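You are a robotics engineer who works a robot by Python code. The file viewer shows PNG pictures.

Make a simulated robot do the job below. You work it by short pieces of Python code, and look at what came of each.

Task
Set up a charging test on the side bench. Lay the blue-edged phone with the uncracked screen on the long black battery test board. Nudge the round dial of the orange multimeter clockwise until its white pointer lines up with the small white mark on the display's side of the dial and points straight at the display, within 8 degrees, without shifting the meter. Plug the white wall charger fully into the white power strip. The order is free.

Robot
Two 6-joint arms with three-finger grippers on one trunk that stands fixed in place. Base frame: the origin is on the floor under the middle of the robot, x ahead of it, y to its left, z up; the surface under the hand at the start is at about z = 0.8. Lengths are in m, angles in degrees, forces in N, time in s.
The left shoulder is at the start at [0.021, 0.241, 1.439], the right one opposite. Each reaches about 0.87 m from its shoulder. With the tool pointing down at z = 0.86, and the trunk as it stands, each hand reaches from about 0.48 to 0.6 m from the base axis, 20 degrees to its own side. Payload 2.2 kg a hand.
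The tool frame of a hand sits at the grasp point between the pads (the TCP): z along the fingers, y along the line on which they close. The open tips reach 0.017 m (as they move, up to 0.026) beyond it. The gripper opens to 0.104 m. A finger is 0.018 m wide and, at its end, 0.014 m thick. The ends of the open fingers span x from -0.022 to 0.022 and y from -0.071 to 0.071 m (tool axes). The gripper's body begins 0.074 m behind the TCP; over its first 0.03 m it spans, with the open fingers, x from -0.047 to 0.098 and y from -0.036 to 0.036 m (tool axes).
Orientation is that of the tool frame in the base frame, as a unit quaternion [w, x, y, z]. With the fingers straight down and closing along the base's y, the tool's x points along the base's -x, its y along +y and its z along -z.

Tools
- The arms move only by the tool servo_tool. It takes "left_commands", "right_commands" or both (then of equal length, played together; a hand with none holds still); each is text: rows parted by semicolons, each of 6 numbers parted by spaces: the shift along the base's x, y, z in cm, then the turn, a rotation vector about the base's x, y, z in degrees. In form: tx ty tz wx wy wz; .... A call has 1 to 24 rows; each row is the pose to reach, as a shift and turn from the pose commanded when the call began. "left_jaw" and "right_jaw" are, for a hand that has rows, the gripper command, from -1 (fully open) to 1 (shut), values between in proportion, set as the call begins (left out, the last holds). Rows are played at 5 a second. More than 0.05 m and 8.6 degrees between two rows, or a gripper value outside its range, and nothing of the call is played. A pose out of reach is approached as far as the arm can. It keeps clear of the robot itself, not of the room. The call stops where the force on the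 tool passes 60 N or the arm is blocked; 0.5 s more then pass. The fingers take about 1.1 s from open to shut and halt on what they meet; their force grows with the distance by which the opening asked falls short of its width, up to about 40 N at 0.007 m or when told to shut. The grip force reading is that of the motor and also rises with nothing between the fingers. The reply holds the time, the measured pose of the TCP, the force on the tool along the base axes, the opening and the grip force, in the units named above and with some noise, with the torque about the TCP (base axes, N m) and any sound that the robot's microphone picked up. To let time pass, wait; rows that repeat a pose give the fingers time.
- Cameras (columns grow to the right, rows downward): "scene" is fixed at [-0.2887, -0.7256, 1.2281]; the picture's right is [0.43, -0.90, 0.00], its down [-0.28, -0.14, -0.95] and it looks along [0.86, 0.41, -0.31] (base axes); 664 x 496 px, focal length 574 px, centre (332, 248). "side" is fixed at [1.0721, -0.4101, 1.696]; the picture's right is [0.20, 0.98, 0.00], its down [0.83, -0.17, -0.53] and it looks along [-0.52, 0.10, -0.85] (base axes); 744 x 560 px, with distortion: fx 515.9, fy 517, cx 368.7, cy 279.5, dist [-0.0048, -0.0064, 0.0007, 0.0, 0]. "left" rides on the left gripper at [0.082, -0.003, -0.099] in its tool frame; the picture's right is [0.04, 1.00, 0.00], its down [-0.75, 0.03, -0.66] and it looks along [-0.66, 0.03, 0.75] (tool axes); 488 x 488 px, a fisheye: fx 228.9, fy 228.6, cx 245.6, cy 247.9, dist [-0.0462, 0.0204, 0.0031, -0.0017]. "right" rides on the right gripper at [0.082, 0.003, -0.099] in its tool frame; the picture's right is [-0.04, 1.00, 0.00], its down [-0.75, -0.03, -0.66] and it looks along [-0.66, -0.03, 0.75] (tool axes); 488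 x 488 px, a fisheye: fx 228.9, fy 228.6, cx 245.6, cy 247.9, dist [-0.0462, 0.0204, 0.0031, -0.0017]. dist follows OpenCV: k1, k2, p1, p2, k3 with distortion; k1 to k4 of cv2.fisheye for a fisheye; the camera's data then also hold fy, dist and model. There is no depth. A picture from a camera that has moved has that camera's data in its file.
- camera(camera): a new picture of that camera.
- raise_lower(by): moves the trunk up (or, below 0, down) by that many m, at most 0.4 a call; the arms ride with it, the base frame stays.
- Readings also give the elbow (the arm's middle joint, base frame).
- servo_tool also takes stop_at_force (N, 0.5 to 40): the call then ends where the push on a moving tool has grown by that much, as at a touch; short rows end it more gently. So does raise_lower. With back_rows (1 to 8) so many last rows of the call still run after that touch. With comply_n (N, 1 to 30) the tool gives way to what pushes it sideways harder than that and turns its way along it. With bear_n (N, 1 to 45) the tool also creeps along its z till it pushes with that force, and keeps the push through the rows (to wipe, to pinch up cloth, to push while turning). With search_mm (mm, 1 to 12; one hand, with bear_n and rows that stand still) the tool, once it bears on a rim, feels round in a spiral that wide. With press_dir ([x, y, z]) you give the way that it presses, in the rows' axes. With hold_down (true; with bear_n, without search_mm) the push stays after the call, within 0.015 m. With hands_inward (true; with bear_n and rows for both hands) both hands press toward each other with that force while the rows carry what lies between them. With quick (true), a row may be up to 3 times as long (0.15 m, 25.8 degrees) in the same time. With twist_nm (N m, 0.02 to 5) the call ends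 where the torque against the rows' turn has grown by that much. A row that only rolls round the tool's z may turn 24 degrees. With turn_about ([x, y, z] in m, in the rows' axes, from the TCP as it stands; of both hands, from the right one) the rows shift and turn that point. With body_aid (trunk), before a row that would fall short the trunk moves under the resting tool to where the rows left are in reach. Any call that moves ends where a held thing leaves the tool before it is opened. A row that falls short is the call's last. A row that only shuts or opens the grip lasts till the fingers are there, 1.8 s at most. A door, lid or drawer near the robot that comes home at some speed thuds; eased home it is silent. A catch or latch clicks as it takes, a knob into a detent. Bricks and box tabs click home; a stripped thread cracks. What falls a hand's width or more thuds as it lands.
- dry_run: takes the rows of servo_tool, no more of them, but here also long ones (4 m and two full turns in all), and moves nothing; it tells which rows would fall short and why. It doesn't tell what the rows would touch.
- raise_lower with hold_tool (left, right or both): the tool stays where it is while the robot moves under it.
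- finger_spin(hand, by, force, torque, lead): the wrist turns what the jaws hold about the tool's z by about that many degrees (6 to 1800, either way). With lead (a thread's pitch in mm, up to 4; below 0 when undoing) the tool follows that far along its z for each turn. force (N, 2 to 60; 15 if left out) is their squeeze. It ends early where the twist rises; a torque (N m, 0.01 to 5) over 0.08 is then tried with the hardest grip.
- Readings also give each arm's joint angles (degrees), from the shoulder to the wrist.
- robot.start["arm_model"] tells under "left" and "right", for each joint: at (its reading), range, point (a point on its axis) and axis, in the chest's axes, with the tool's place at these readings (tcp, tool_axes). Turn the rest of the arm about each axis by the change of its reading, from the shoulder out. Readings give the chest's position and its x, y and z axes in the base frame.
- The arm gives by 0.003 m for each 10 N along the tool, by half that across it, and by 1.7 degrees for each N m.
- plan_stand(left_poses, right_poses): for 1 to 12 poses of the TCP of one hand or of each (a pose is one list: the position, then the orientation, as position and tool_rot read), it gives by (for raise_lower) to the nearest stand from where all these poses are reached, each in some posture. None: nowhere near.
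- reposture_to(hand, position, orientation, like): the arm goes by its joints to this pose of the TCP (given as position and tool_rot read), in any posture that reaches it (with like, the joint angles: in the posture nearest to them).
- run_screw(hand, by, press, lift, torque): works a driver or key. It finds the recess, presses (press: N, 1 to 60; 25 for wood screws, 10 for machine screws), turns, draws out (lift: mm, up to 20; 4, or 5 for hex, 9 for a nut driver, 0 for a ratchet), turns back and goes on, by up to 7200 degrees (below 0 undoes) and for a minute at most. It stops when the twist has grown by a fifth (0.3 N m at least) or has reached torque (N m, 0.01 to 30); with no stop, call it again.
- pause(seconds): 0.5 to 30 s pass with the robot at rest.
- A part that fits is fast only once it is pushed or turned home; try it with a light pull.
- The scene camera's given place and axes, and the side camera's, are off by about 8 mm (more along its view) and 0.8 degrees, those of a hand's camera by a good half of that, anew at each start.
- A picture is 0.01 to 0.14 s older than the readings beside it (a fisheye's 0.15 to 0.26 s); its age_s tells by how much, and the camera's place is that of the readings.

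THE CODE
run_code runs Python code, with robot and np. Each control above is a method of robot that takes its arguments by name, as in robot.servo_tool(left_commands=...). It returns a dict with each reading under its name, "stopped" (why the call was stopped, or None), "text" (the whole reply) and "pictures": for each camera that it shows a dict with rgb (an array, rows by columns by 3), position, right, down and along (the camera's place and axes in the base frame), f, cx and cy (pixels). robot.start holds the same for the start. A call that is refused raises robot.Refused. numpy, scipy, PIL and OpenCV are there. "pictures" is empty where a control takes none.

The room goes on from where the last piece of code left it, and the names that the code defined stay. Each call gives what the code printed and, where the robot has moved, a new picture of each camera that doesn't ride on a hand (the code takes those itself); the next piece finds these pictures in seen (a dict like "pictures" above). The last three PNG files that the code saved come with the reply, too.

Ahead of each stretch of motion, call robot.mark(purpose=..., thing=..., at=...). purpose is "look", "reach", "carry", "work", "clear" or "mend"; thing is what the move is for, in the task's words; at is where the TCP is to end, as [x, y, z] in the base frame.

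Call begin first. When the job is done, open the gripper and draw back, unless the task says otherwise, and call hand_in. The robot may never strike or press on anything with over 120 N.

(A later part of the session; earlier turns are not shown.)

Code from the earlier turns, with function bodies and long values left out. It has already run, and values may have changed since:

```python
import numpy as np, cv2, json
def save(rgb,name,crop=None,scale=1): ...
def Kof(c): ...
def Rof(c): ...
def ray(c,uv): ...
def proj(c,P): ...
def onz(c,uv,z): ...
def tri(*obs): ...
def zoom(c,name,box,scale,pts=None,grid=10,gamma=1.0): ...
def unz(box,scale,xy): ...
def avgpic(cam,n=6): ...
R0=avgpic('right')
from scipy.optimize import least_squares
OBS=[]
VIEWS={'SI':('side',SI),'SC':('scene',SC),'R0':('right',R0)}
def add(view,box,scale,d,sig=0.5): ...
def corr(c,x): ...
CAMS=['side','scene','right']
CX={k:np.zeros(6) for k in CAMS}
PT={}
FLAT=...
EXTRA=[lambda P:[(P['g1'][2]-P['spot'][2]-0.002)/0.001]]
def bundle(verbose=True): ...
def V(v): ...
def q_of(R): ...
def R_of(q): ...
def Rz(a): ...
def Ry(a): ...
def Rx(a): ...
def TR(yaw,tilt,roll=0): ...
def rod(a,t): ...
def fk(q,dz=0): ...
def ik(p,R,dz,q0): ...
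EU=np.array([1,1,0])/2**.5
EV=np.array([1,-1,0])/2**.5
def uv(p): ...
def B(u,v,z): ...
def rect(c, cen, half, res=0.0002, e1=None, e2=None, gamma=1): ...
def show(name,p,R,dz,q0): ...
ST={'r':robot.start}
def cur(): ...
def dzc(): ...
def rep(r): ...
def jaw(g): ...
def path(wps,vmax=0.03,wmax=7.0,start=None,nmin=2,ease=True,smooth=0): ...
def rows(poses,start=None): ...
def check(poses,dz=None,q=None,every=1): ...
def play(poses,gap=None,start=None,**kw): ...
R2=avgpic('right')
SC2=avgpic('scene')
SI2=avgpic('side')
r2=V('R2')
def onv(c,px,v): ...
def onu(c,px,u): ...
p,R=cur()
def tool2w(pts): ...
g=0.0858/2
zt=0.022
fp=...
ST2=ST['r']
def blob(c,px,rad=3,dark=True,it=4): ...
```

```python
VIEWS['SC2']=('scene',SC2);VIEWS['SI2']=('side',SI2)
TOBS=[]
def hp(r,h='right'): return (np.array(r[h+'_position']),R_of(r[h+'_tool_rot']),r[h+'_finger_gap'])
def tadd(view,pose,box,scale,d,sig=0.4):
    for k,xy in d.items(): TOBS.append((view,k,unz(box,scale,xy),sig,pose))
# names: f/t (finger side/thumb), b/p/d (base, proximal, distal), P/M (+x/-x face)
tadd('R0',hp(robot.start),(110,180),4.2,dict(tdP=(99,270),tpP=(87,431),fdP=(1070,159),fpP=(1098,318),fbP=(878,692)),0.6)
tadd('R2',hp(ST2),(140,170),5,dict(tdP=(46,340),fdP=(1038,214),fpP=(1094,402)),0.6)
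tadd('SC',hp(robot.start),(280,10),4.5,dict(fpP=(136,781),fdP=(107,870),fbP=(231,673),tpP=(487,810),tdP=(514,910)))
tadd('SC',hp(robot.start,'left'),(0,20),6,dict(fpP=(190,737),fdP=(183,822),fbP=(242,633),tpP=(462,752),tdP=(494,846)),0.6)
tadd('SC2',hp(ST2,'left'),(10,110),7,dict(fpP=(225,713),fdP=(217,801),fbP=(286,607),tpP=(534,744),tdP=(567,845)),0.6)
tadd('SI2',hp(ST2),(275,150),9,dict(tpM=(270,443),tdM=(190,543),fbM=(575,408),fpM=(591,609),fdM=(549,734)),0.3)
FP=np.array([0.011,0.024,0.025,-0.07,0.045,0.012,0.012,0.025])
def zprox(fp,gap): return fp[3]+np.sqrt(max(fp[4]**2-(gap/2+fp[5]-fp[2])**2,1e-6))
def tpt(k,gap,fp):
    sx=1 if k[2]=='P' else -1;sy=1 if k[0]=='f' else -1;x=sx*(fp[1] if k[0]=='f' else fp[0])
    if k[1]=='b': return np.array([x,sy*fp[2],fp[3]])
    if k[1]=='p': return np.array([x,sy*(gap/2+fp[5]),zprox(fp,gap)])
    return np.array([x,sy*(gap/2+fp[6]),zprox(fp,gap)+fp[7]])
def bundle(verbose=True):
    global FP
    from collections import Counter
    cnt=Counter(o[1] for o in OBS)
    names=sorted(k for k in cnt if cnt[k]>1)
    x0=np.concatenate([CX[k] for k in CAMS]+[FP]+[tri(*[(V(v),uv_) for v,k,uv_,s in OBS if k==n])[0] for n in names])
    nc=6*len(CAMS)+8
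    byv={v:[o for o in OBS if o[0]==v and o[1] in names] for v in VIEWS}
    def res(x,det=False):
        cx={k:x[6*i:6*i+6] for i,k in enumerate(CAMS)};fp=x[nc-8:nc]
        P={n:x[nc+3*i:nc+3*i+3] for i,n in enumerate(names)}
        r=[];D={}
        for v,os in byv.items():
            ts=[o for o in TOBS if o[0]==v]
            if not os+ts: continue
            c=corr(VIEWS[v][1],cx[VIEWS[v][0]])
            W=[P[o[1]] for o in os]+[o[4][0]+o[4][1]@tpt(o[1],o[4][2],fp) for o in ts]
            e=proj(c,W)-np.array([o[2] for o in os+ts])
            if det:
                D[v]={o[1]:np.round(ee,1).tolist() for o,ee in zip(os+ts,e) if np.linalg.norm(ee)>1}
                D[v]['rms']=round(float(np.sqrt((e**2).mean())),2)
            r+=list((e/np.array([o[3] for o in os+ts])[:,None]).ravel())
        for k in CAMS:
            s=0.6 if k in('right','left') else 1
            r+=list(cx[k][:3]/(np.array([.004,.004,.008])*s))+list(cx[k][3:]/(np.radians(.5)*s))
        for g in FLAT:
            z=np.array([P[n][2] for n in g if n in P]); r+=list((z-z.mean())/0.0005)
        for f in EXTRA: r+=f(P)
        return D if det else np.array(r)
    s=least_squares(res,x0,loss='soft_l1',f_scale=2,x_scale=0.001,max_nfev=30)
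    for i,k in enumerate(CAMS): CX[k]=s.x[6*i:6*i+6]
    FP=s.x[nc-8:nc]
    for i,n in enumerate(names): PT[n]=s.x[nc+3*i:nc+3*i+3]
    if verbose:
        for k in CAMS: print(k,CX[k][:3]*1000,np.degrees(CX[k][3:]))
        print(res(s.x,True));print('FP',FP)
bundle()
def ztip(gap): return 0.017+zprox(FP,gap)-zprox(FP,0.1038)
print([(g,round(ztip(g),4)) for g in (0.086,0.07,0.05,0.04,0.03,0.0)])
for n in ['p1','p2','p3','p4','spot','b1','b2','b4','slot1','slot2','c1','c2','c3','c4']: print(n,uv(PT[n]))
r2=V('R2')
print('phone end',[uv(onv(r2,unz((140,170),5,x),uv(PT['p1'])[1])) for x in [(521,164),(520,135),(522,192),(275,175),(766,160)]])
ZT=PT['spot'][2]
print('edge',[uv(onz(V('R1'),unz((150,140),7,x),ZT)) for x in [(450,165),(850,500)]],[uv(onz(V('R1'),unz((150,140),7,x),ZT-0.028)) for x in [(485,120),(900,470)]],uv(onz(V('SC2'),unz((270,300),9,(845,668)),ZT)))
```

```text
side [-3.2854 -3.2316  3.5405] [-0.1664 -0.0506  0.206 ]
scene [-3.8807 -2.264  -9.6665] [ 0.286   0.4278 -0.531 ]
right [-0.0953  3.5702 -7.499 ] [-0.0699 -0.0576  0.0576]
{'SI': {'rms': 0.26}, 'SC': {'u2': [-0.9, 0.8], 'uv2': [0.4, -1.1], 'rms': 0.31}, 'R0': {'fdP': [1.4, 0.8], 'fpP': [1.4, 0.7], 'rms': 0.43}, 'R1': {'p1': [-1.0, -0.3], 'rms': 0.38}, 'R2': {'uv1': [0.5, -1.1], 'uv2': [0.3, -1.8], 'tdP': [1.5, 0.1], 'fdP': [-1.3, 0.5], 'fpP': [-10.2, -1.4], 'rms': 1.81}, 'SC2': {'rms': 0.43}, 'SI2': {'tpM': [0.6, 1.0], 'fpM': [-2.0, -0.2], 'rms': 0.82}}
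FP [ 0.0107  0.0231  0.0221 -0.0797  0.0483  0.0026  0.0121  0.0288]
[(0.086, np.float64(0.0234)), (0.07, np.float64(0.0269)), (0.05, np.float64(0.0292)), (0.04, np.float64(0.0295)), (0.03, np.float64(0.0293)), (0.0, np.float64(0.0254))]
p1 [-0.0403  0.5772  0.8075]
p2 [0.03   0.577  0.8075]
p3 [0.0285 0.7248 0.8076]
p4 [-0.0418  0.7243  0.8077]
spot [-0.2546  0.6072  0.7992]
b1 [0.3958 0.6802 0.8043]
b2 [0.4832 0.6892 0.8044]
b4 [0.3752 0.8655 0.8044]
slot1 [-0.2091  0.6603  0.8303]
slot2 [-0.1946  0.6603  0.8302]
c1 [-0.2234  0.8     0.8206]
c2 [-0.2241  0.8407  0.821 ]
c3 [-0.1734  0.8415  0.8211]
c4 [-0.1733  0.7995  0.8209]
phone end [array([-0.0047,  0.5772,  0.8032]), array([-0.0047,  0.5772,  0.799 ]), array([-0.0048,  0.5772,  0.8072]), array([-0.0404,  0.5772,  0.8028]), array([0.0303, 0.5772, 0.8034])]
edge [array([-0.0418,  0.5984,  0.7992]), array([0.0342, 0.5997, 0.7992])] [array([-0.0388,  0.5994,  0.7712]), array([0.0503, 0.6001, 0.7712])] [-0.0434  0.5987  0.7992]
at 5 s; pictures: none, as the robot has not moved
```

```python
import inspect
FP=np.array([0.0107,0.0231,0.0221,-0.0797, 0.0545,-0.044,0.064,-0.015, 0.052,-0.042,0.055,-0.012])
def tpt(k,gap,fp):
    sx=1 if k[2]=='P' else -1;sy=1 if k[0]=='f' else -1;x=sx*(fp[1] if k[0]=='f' else fp[0])
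    if k[1]=='b': return np.array([x,sy*fp[2],fp[3]])
    i=4+4*int(np.argmin(np.abs(np.array(GAPS)-gap)))+(2 if k[1]=='d' else 0)
    return np.array([x,sy*fp[i],fp[i+1]])
GAPS=[0.1038,0.0858]
def bundle(verbose=True):
    global FP
    from collections import Counter
    cnt=Counter(o[1] for o in OBS)
    names=sorted(k for k in cnt if cnt[k]>1)
    x0=np.concatenate([CX[k] for k in CAMS]+[FP]+[tri(*[(V(v),uv_) for v,k,uv_,s in OBS if k==n])[0] for n in names])
    nf=len(FP);nc=6*len(CAMS)+nf
    byv={v:[o for o in OBS if o[0]==v and o[1] in names] for v in VIEWS}
    def res(x,det=False):
        cx={k:x[6*i:6*i+6] for i,k in enumerate(CAMS)};fp=x[nc-nf:nc]
        P={n:x[nc+3*i:nc+3*i+3] for i,n in enumerate(names)}
        r=[];D={}
        for v,os in byv.items():
            ts=[o for o in TOBS if o[0]==v]
            if not os+ts: continue
            c=corr(VIEWS[v][1],cx[VIEWS[v][0]])
            W=[P[o[1]] for o in os]+[o[4][0]+o[4][1]@tpt(o[1],o[4][2],fp) for o in ts]
            e=proj(c,W)-np.array([o[2] for o in os+ts])
            if det:
                D[v]={o[1]:np.round(ee,1).tolist() for o,ee in zip(os+ts,e) if np.linalg.norm(ee)>1}
                D[v]['rms']=round(float(np.sqrt((e**2).mean())),2)
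            r+=list((e/np.array([o[3] for o in os+ts])[:,None]).ravel())
        for k in CAMS:
            s=0.6 if k in('right','left') else 1
            r+=list(cx[k][:3]/(np.array([.004,.004,.008])*s))+list(cx[k][3:]/(np.radians(.5)*s))
        for g in FLAT:
            z=np.array([P[n][2] for n in g if n in P]); r+=list((z-z.mean())/0.0005)
        for f in EXTRA: r+=f(P)
        return D if det else np.array(r)
    s=least_squares(res,x0,loss='soft_l1',f_scale=2,x_scale=0.001,max_nfev=30)
    for i,k in enumerate(CAMS): CX[k]=s.x[6*i:6*i+6]
    FP=s.x[nc-nf:nc]
    for i,n in enumerate(names): PT[n]=s.x[nc+3*i:nc+3*i+3]
    if verbose:
        for k in CAMS: print(k,CX[k][:3]*1000,np.degrees(CX[k][3:]))
        print(res(s.x,True));print('FP',FP)
bundle()
for n in ['p1','p2','p3','p4','spot','b1','b2','b4','slot1','slot2','c1','c2','c3','c4']: print(n,uv(PT[n]))
r2=V('R2')
print('phone end',[uv(onv(r2,unz((140,170),5,x),uv(PT['p1'])[1])) for x in [(521,164),(520,135),(522,192),(275,175),(766,160)]])
ZT=PT['spot'][2]
print('edge',[uv(onz(V('R1'),unz((150,140),7,x),ZT)) for x in [(450,165),(850,500)]],uv(onz(V('SC2'),unz((270,300),9,(845,668)),ZT)))
p,R=cur()
def ontool(c,px,axis,val,p,R):
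    o,d=ray(c,px);o=R.T@(o-p);d=R.T@d;return o+d*(val-o[axis])/d[axis]
print('pad corners',[ontool(V('SC2'),unz((270,300),9,x),1,0.044,p,R) for x in [(542,266),(497,357),(473,399),(425,228),(388,315)]])
print('pad corners R2',ontool(r2,unz((140,170),5,(900,95)),0,0.022,p,R),ontool(r2,unz((140,170),5,(168,209)),0,0.009,p,R))
```

```text
side [-4.5541 -0.7838  4.96  ] [0.0277 0.0426 0.0177]
scene [-2.2013 -3.3335 -7.2212] [ 0.2312  0.3    -0.5085]
right [-0.1508  3.8757 -7.0311] [-0.0163  0.0836 -0.0313]
{'SI': {'rms': 0.25}, 'SC': {'u2': [-1.1, 0.7], 'uv2': [0.5, -1.0], 'rms': 0.3}, 'R0': {'rms': 0.31}, 'R1': {'rms': 0.39}, 'R2': {'uv1': [0.5, -0.9], 'uv2': [0.3, -1.6], 'p1': [0.5, 0.9], 'rms': 0.47}, 'SC2': {'rms': 0.47}, 'SI2': {'rms': 0.33}}
FP [ 0.0103  0.0236  0.0218 -0.0798  0.0536 -0.044   0.0633 -0.0153  0.0495 -0.0396  0.0552 -0.0096]
p1 [-0.0399  0.5771  0.8079]
p2 [0.0302 0.5766 0.8079]
p3 [0.0291 0.724  0.8081]
p4 [-0.041   0.7238  0.8082]
spot [-0.2535  0.6075  0.7997]
b1 [0.3955 0.6787 0.8044]
b2 [0.4828 0.6875 0.8046]
b4 [0.3753 0.8638 0.8045]
slot1 [-0.208   0.6603  0.8308]
slot2 [-0.1935  0.6603  0.8307]
c1 [-0.2219  0.7998  0.8209]
c2 [-0.2225  0.8404  0.8212]
c3 [-0.1719  0.8411  0.8212]
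c4 [-0.1719  0.7991  0.8211]
phone end [array([-0.0045,  0.5771,  0.8034]), array([-0.0045,  0.5771,  0.7993]), array([-0.0045,  0.5771,  0.8074]), array([-0.04  ,  0.5771,  0.8031]), array([0.0305, 0.5771, 0.8036])]
edge [array([-0.0414,  0.5982,  0.7997]), array([0.0343, 0.5993, 0.7997])] [-0.0428  0.5985  0.7997]
pad corners [array([-0.0227,  0.044 ,  0.0168]), array([-0.0047,  0.044 ,  0.0178]), array([0.0039, 0.044 , 0.0178]), array([-0.0212,  0.044 , -0.0069]), array([-0.0045,  0.044 , -0.0049])]
pad corners R2 [0.022  0.0485 0.0218] [ 0.009  -0.0482  0.021 ]
at 5 s; pictures: none, as the robot has not moved
```

```python
RG=TR(-45.4,60);G=B(-0.0047,0.5758,0.8138)
robot.mark(purpose='reach',thing='blue-edged phone',at=G.tolist())
play(path([(G,RG)],vmax=0.012),stop_at_force=6)
R3=avgpic('right',3);S3=avgpic('scene',3);I3=avgpic('side',3)
zoom(R3,'a.png',(140,170,380,330),5,gamma=0.6)
zoom(S3,'b.png',(280,305,400,405),9,gamma=0.6)
zoom(I3,'c.png',(260,190,360,290),9,gamma=0.6)
```

```text
t 6.6 stop None | p [ 0.4048 -0.4113  0.8133] uv [-0.0046  0.5771  0.8133] | z [ 0.6139 -0.6098 -0.5013] y [0.7053 0.7089 0.0015] | F [0.2, 0.2, -0.8] M [0.01, -0.01, -0.04] gap 0.0858 grip 0.0 q [-15.2, 7.7, 0.0, 104.1, -45.7, -52.0, 67.5] dz -0.141
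    ["right joints allow a turn about the tool's z of: [100.0, -240.0]"]
at 7 s; pictures: scene, side, a.png, b.png, c.png
```

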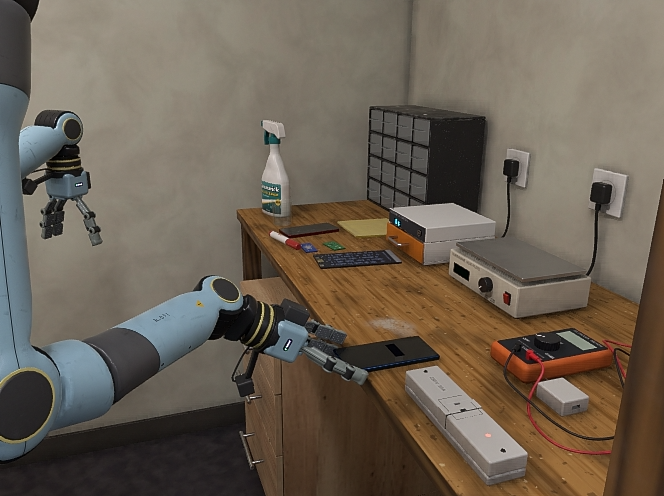

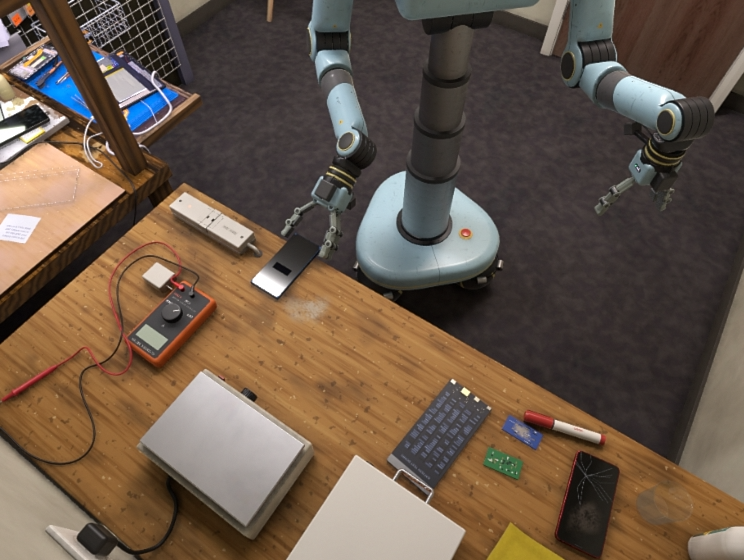

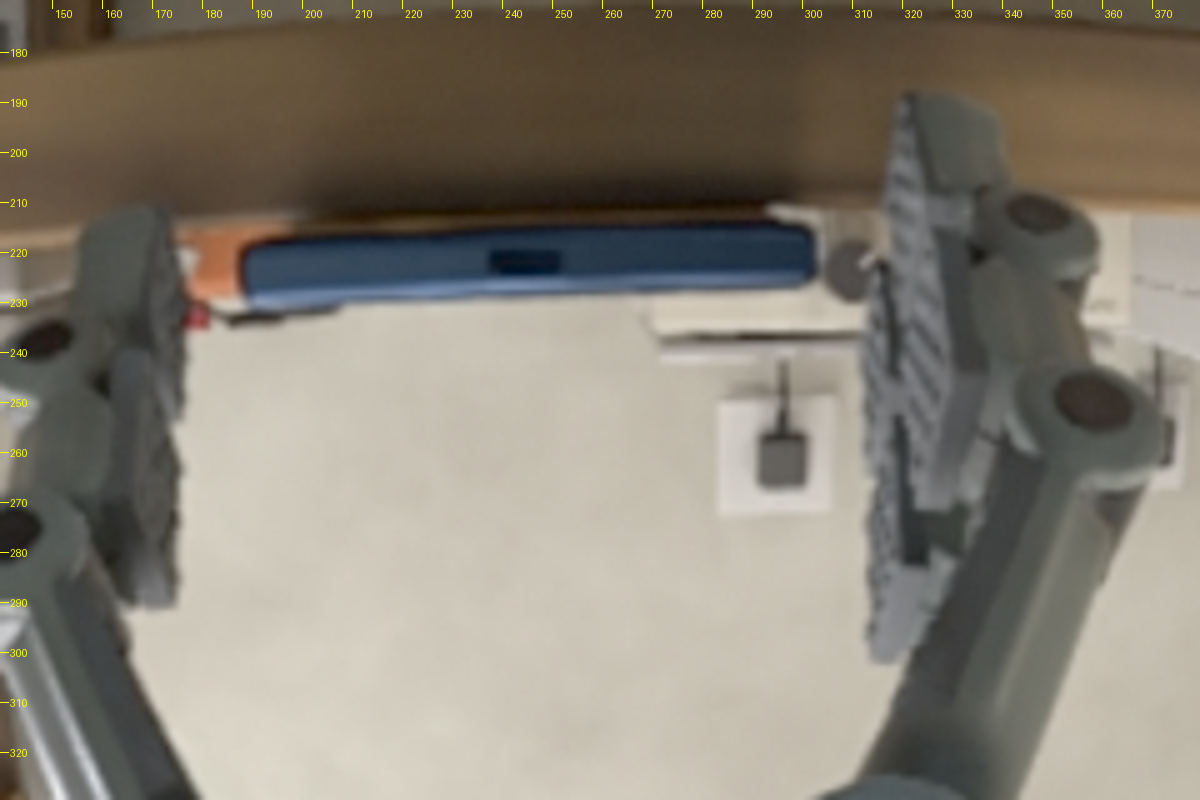

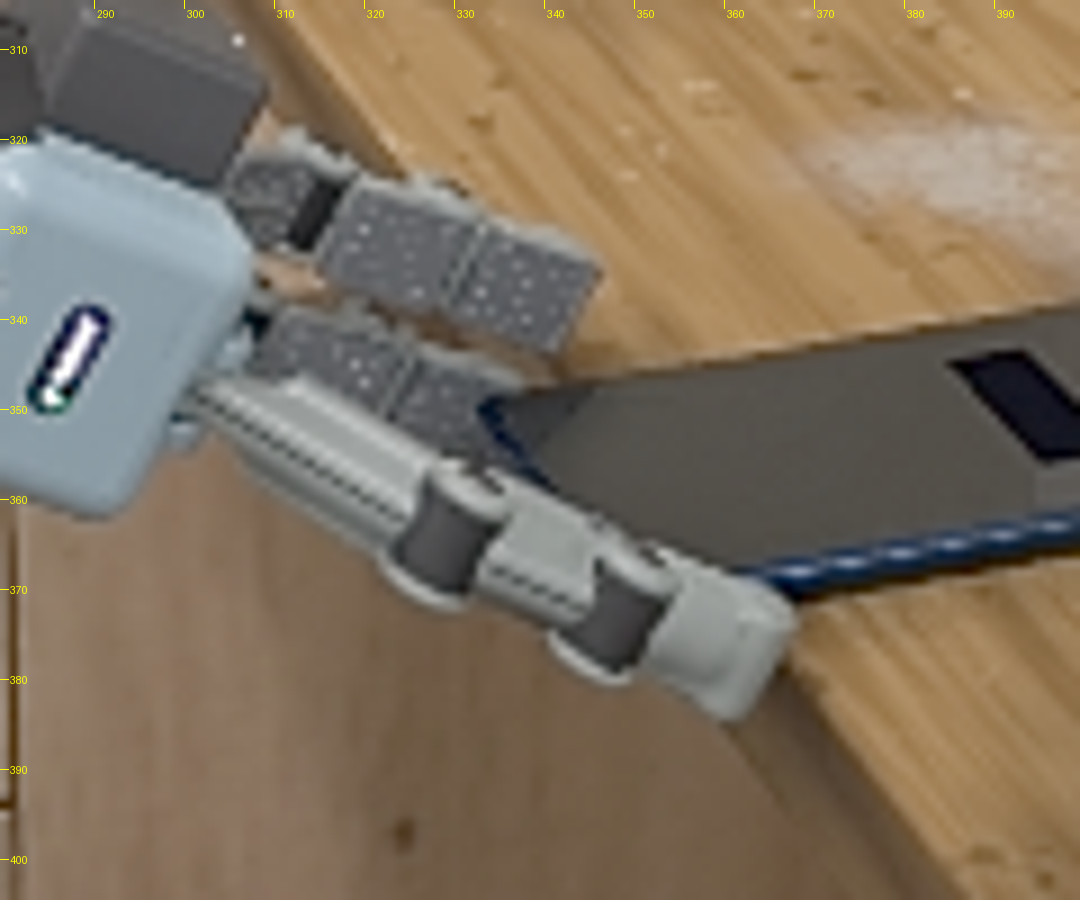

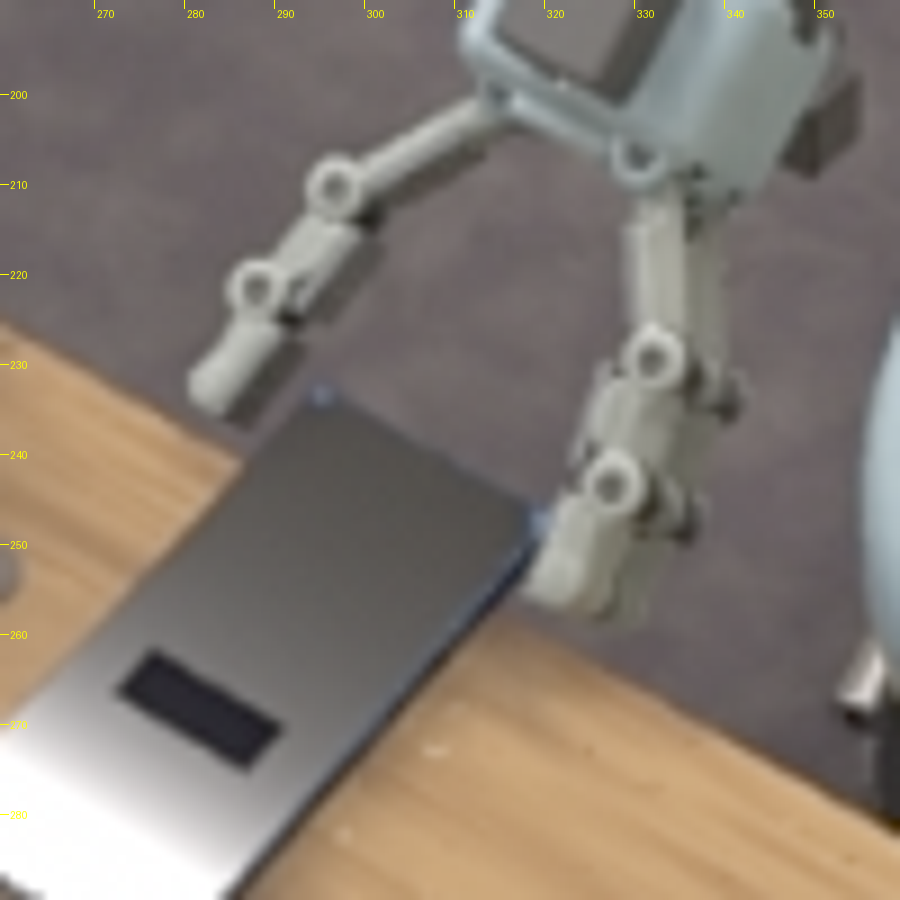

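```python
ST3=ST['r']
rep(robot.servo_tool(right_commands='0 0 0 0 0 0',right_jaw=1))
R4=avgpic('right',3);S4=avgpic('scene',3);I4=avgpic('side',3)
zoom(R4,'a.png',(140,170,380,330),5,gamma=0.6)
zoom(S4,'b.png',(280,305,450,405),7,gamma=0.6)
zoom(I4,'c.png',(240,190,360,310),8,gamma=0.6)
```

```text
t 7.7 stop None | p [ 0.4049 -0.4116  0.8131] uv [-0.0047  0.5774  0.8131] | z [ 0.6099 -0.6153 -0.4995] y [0.711  0.7032 0.0018] | F [-0.2, -0.6, 0.0] M [0.04, -0.06, 0.0] gap 0.0715 grip 39.1 q [-15.0, 7.6, 0.0, 103.9, -46.0, -52.4, 67.6] dz -0.141
    ['right_mean force: [-0.05, 0.06, 0.14]', "right joints allow a turn about the tool's z of: [100.0, -240.0]"]
at 8 s; pictures: scene, side, a.png, b.png, c.png
```

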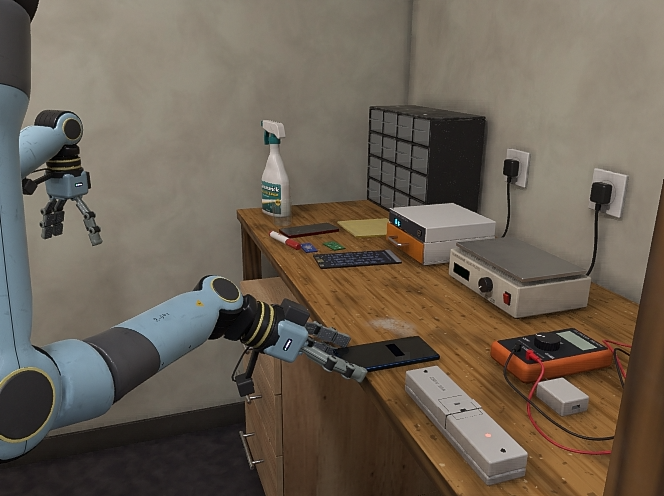

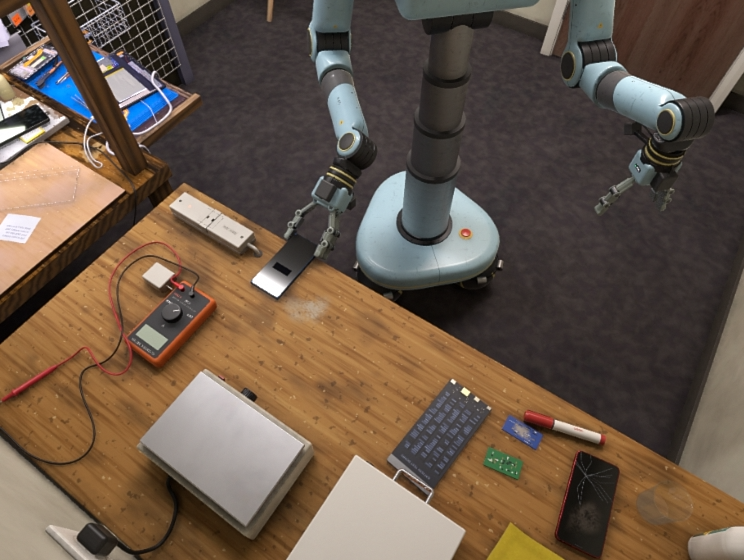

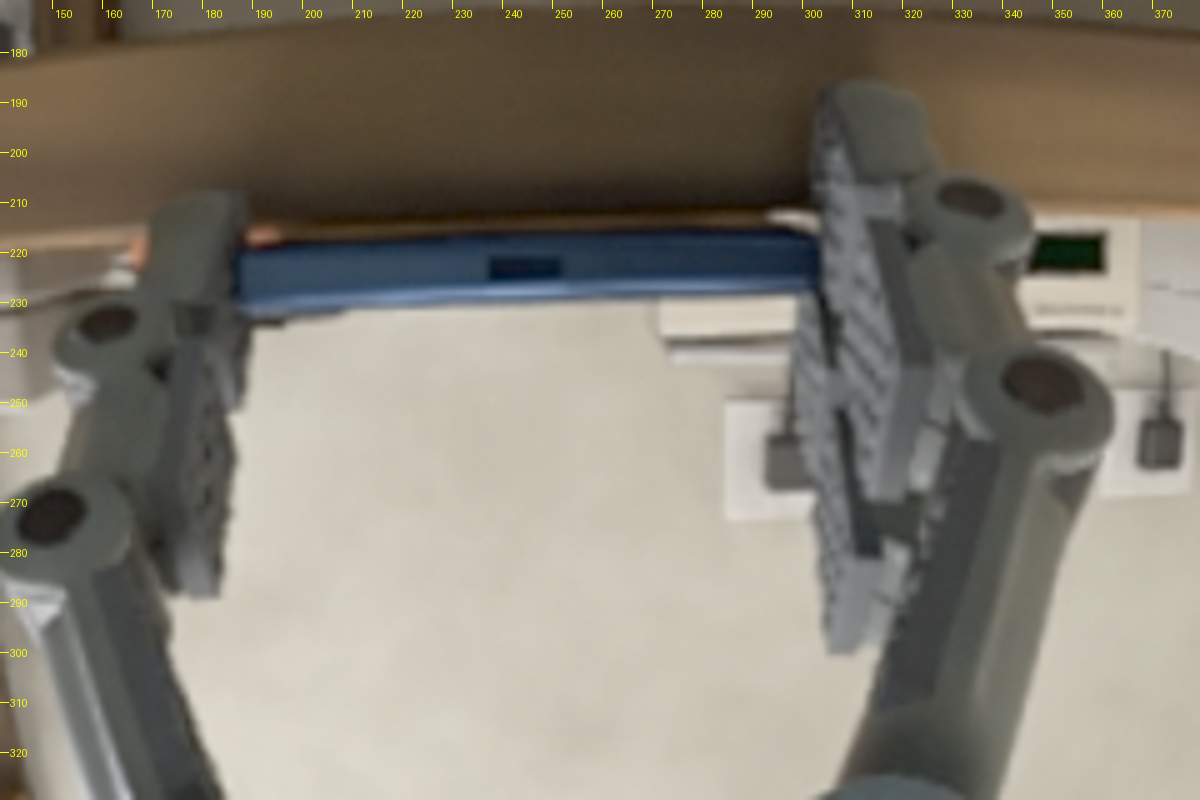

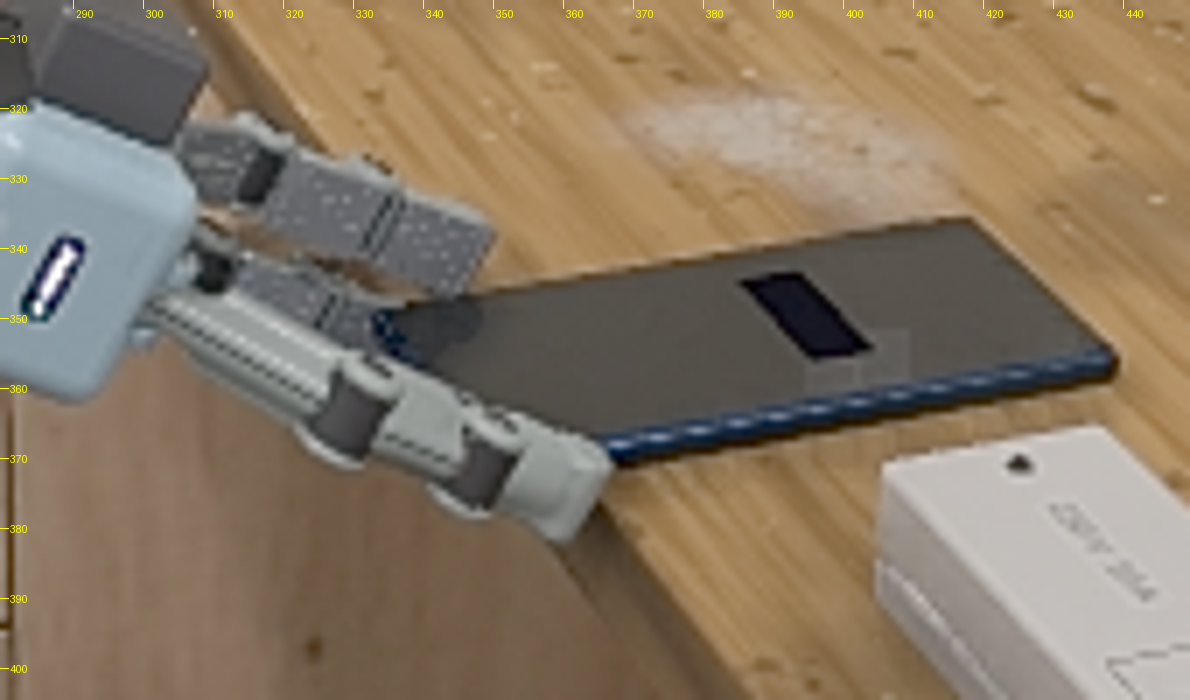

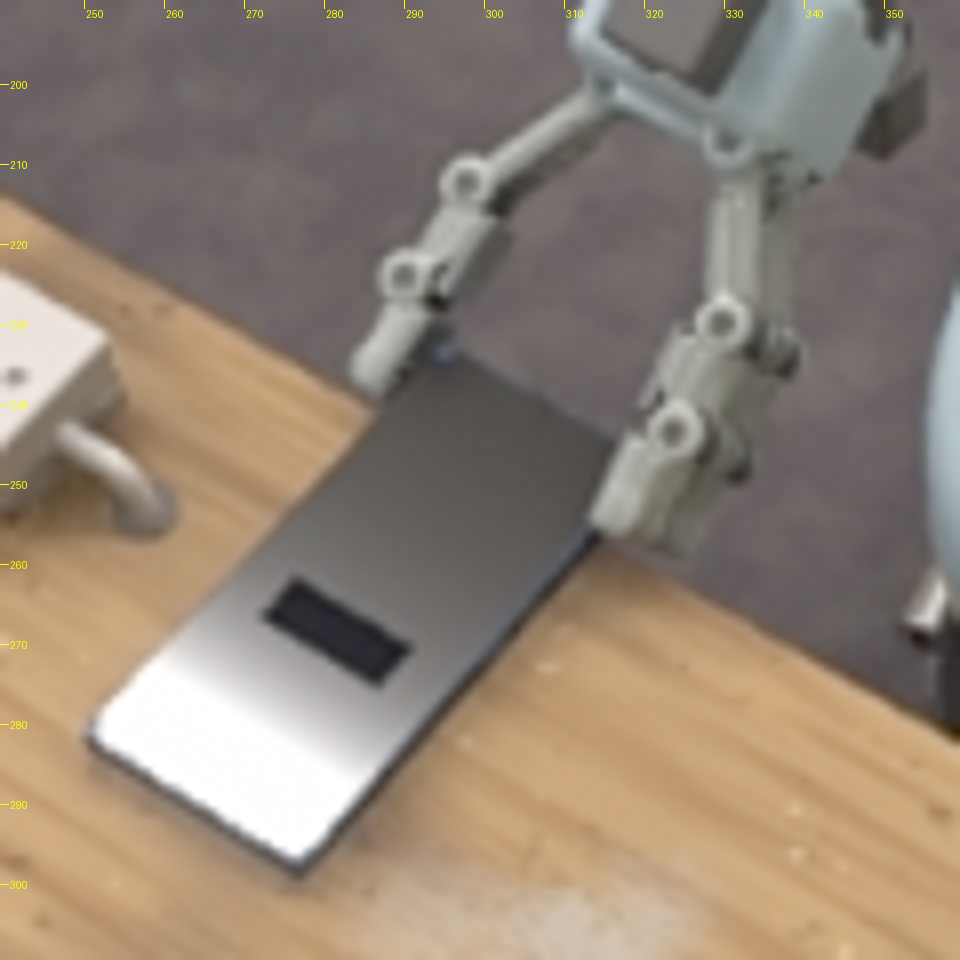

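```python
ST4=ST['r']
bc=(PT['b2']+PT['b4'])/2;bd=PT['b4']-PT['b1'];bd/=np.linalg.norm(bd)
robot.mark(purpose='carry',thing='blue-edged phone',at=[0.787,-0.191,0.838])
p,R=cur()
play(path([(p+[0,0,0.025]-0.001*EV,R),(p+[0,0,0.045]+0.012*EU,R)],vmax=0.012))
R5=avgpic('right',3);S5=avgpic('scene',3);I5=avgpic('side',3);ST5=ST['r']
zoom(R5,'a.png',(140,170,380,330),5,gamma=0.6)
zoom(S5,'b.png',(270,270,450,385),7,gamma=0.6)
zoom(I5,'c.png',(240,180,360,300),8,gamma=0.6)
```

```text
t 9.3 stop None | p [ 0.4118 -0.4016  0.8574] uv [0.0072 0.5752 0.8574] | z [ 0.6088 -0.6146 -0.5017] y [0.7108 0.7034 0.0007] | F [0.5, 0.9, -0.3] M [0.08, 0.09, -0.01] gap 0.0711 grip 39.4 q [-14.2, 6.6, 0.0, 111.7, -42.3, -58.4, 59.9] dz -0.141
    ["right joints allow a turn about the tool's z of: [110.0, -230.0]"]
at 9 s; pictures: scene, side, a.png, b.png, c.png
```

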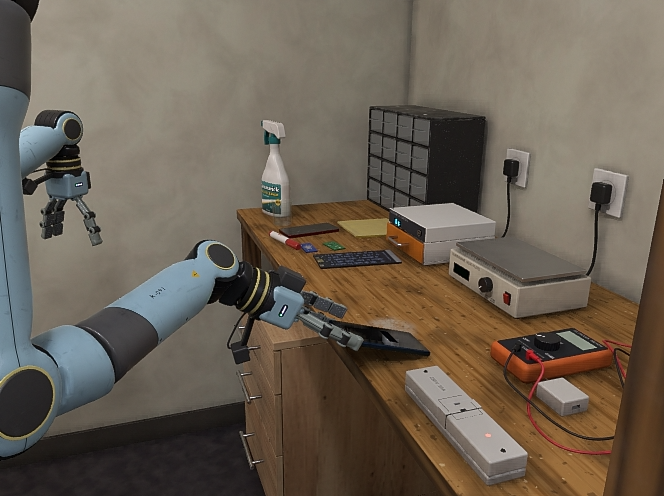

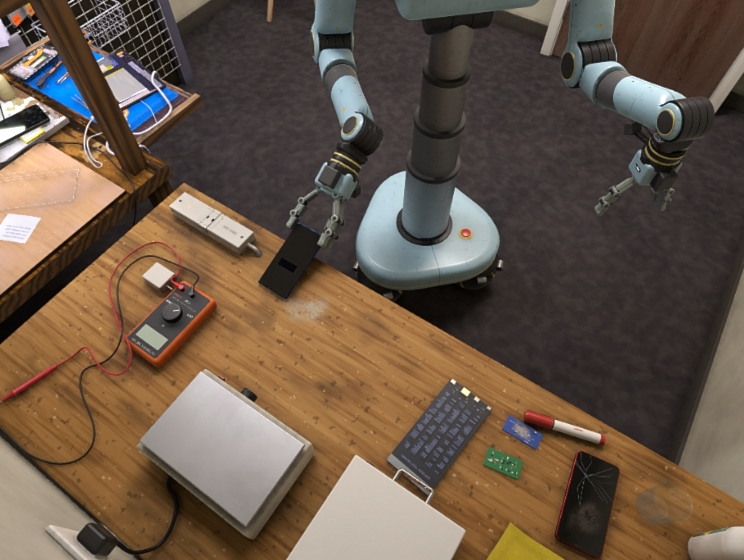

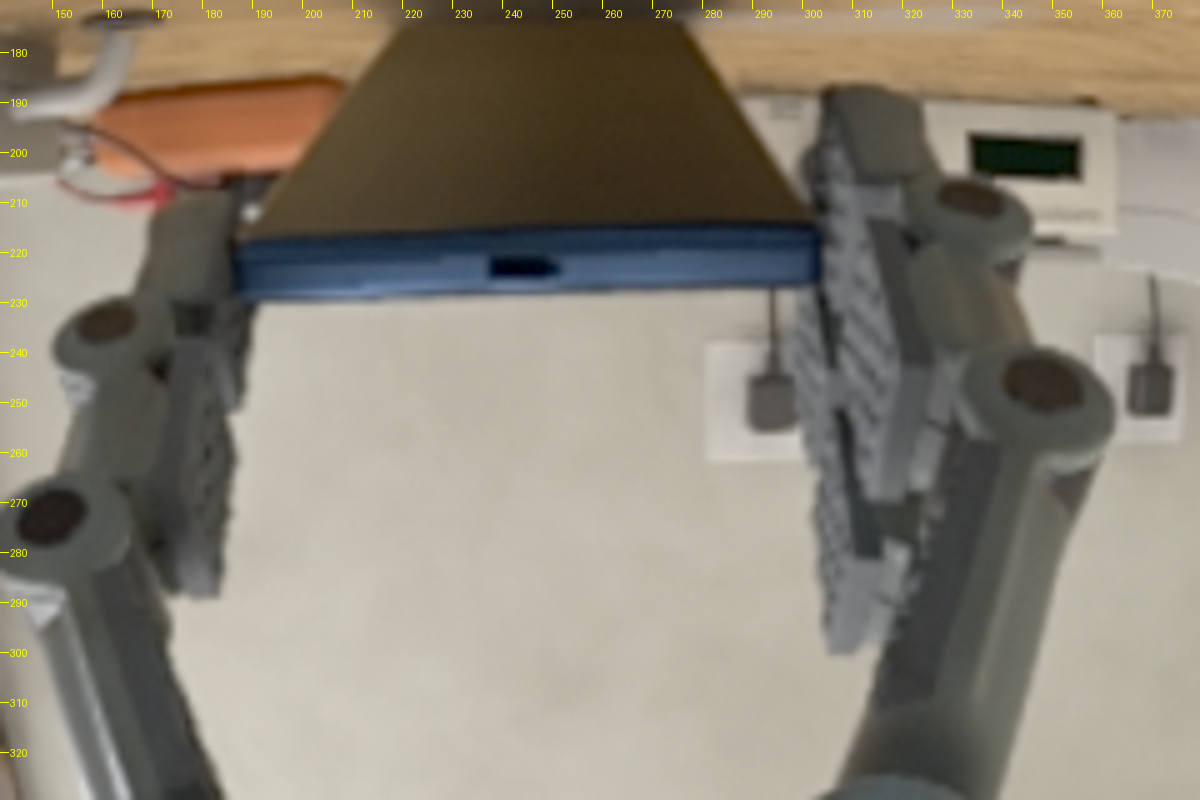

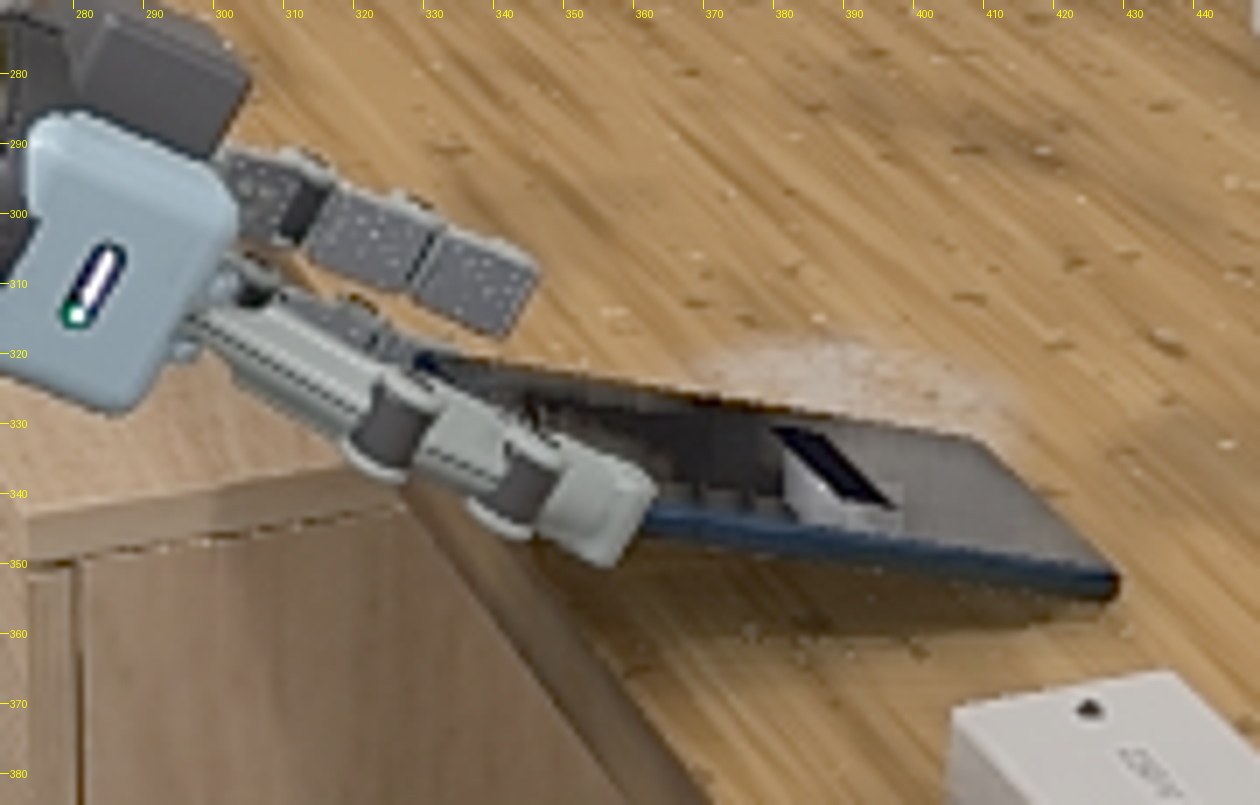

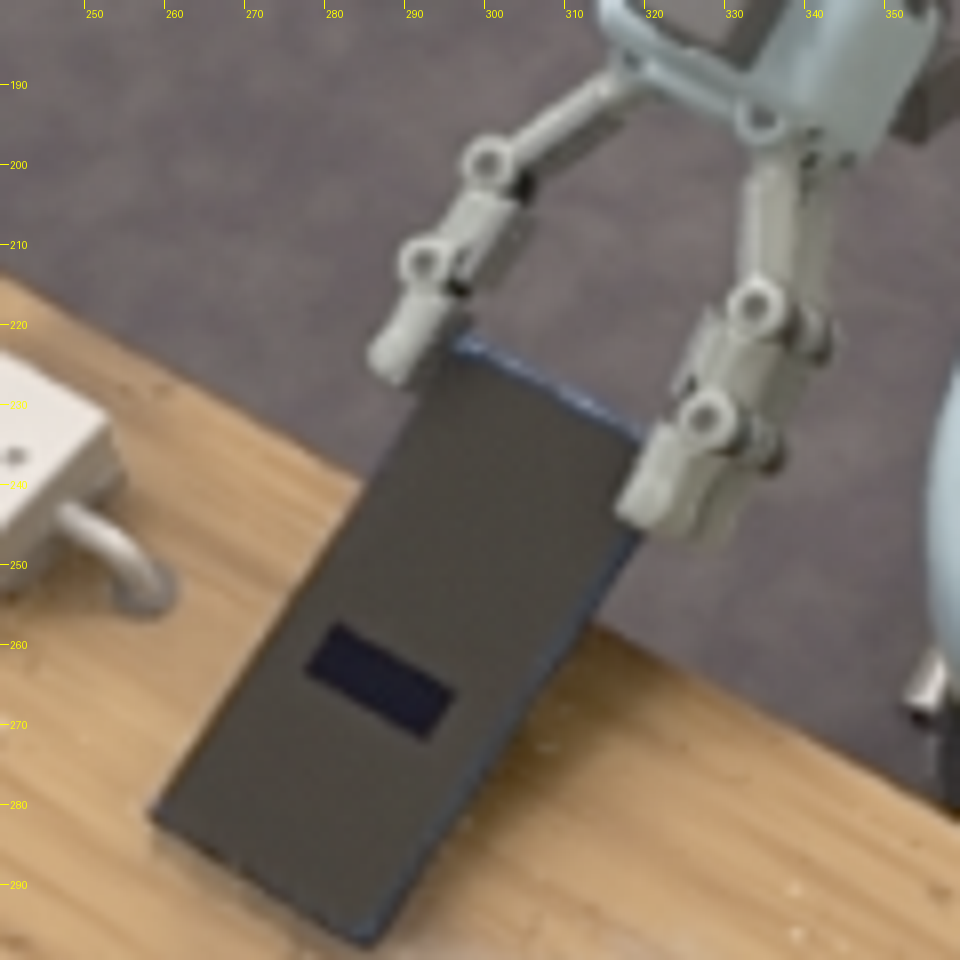

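```python
def C(c,k): return corr(c,CX[k])
s5,i5=C(S5,'scene'),C(I5,'side')
for n,a,b in [('k1',(862,510),(336,623)),('k2',(768,427),(457,697)),('k3',(815,429),(428,743)),('k4',(897,510),(303,669)),('p4',(1120,575),(148,815)),('p3',(980,438),(366,945))]:
    P,e=tri((s5,unz((270,270),7,a)),(i5,unz((240,180),8,b)));print(n,uv(P),e)
rep(robot.pause(seconds=1.0))
R6=avgpic('right',3);S6=avgpic('scene',3)
zoom(R5,'a.png',(160,130,340,240),6,gamma=0.6)
zoom(R6,'b.png',(160,130,340,240),6,gamma=0.6)
zoom(S6,'c.png',(270,270,450,385),7,gamma=0.6)
```

```text
k1 [-0.0136  0.6554  0.8274] [2.4, 2.4]
k2 [0.0271 0.654  0.8279] [0.2, 0.2]
k3 [0.0282 0.6669 0.8247] [0.8, 0.8]
k4 [-0.0123  0.6673  0.8243] [0.2, 0.2]
p4 [-0.0262  0.7159  0.8072] [0.2, 0.2]
p3 [0.0432 0.7158 0.808 ] [0.4, 0.4]
t 10.3 stop None | p [ 0.4122 -0.4019  0.8575] uv [0.0073 0.5757 0.8575] | z [ 0.6069 -0.615  -0.5034] y [0.7121 0.702  0.001 ] | F [-1.4, 0.4, -1.5] M [0.07, 0.08, 0.0] gap 0.0711 grip 39.2 q [-14.2, 6.7, 0.0, 111.7, -42.2, -58.5, 59.8] dz -0.141
    ['right_mean force: [-0.22, -0.03, -1.57]']
at 10 s; pictures: scene, side, a.png, b.png, c.png
```

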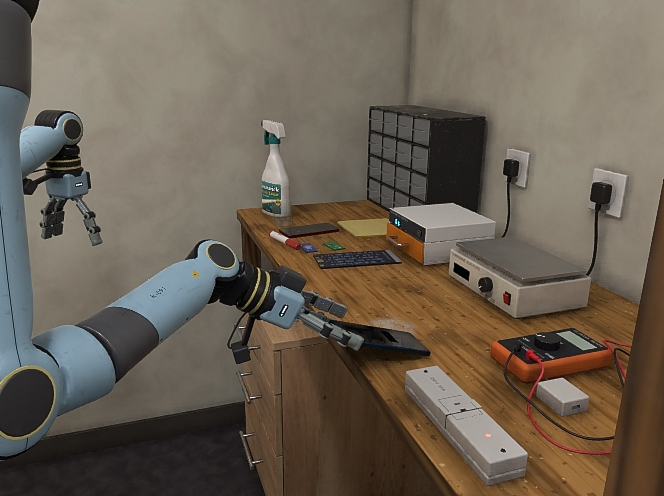

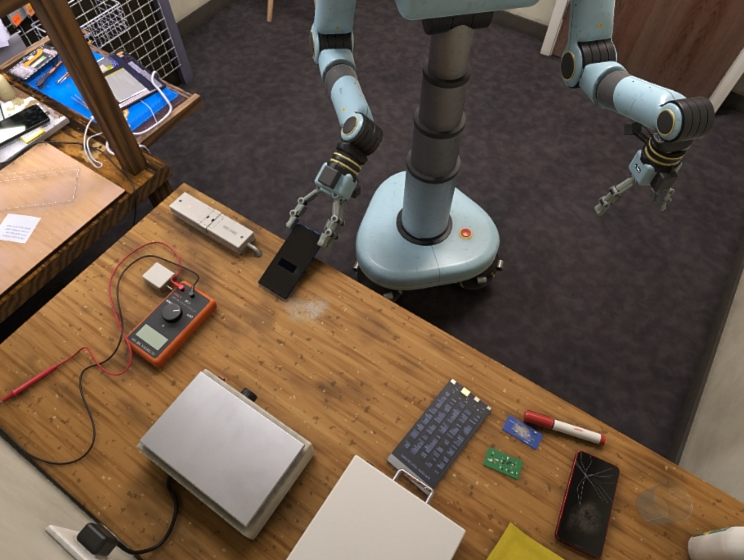

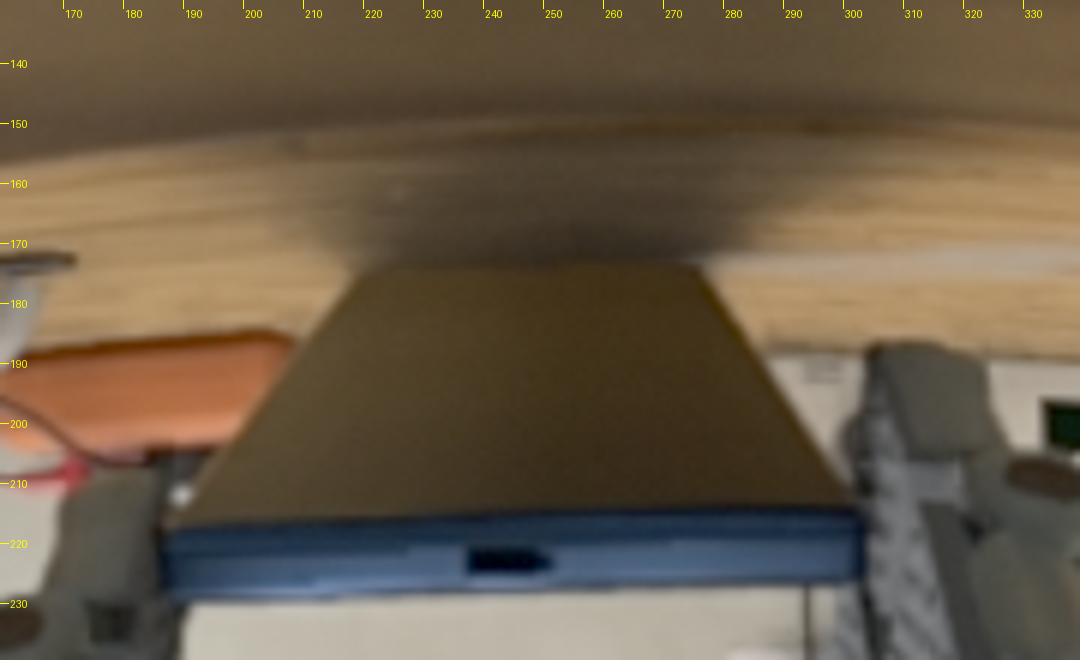

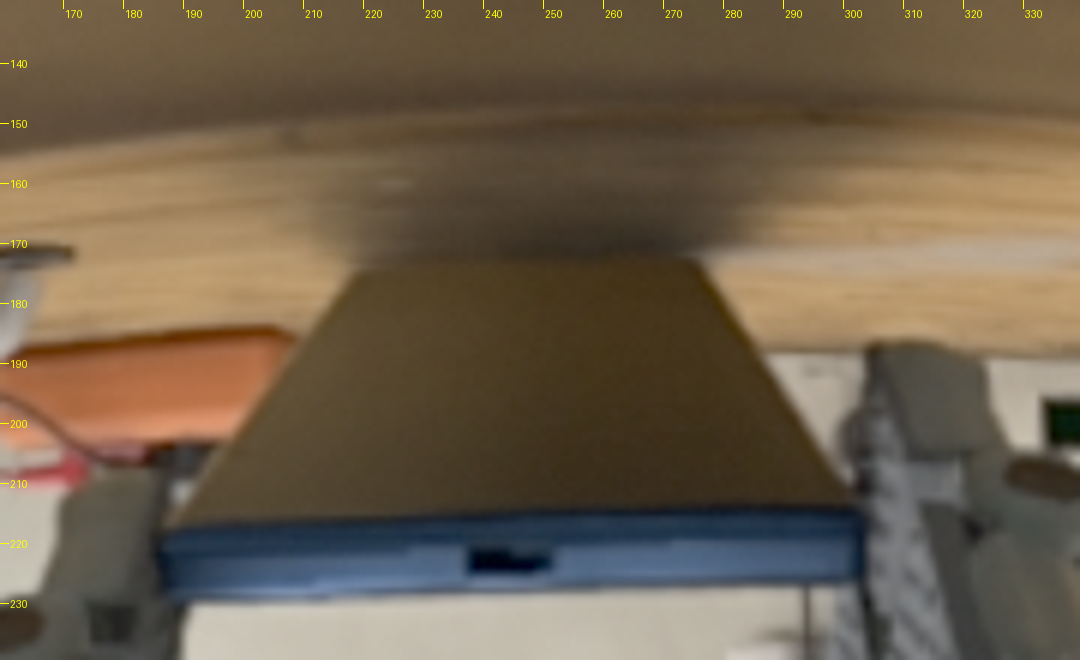

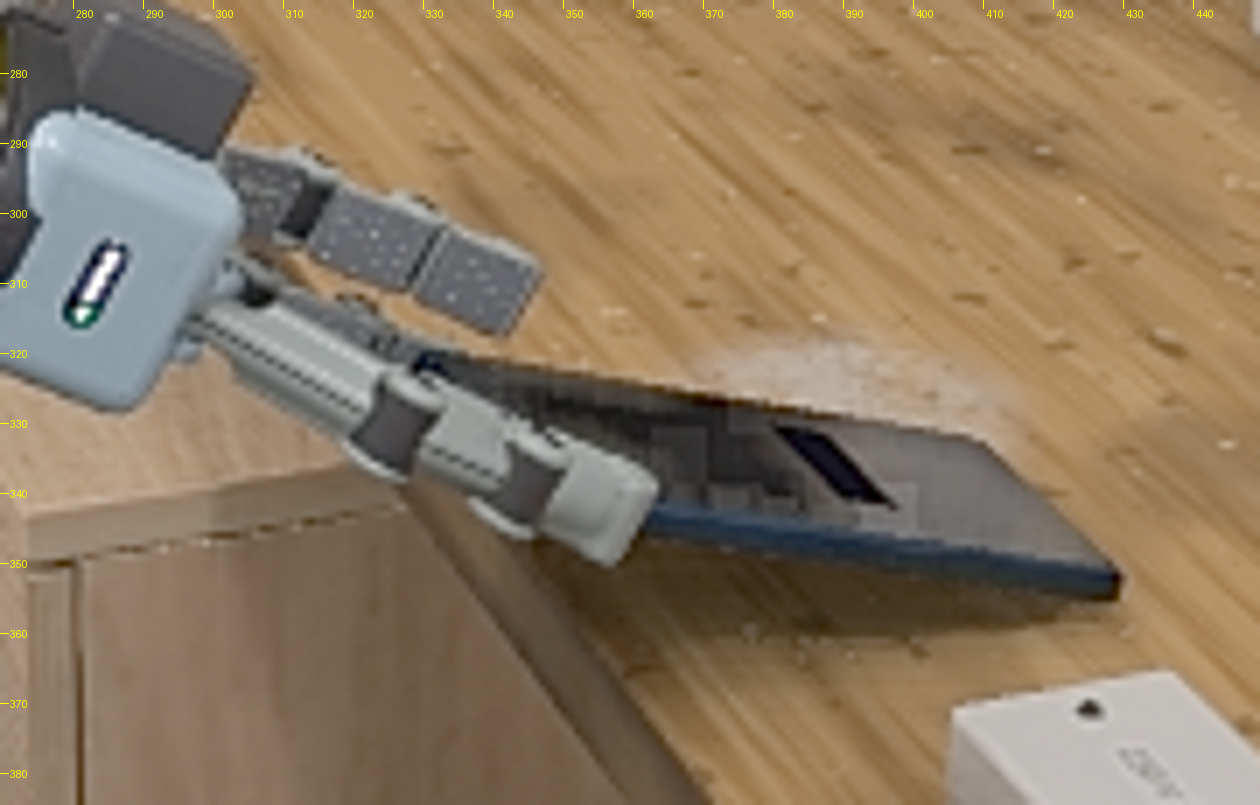

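```python
p,R=cur()
T=B(0.0073,0.5465,0.8133)
robot.mark(purpose='mend',thing='blue-edged phone',at=T.tolist())
play(path([(T+[0,0,0.010],RG),(T,RG)],vmax=0.012),stop_at_force=7)
R7=avgpic('right',3);S7=avgpic('scene',3);I7=avgpic('side',3)
zoom(R7,'a.png',(140,170,380,330),5,gamma=0.6)
zoom(S7,'b.png',(260,290,440,405),7,gamma=0.6)
zoom(I7,'c.png',(240,180,360,300),8,gamma=0.6)
```

```text
t 12.9 stop None | p [ 0.3908 -0.3821  0.8151] uv [0.0062 0.5465 0.8151] | z [ 0.6107 -0.6171 -0.4963] y [ 0.7097  0.7045 -0.0026] | F [0.1, 0.1, 0.3] M [-0.08, -0.03, 0.07] gap 0.0711 grip 39.0 q [-17.3, 1.9, 0.0, 106.1, -51.2, -51.2, 66.6] dz -0.141
    ["right joints allow a turn about the tool's z of: [100.0, -230.0]"]
at 13 s; pictures: scene, side, a.png, b.png, c.png
```

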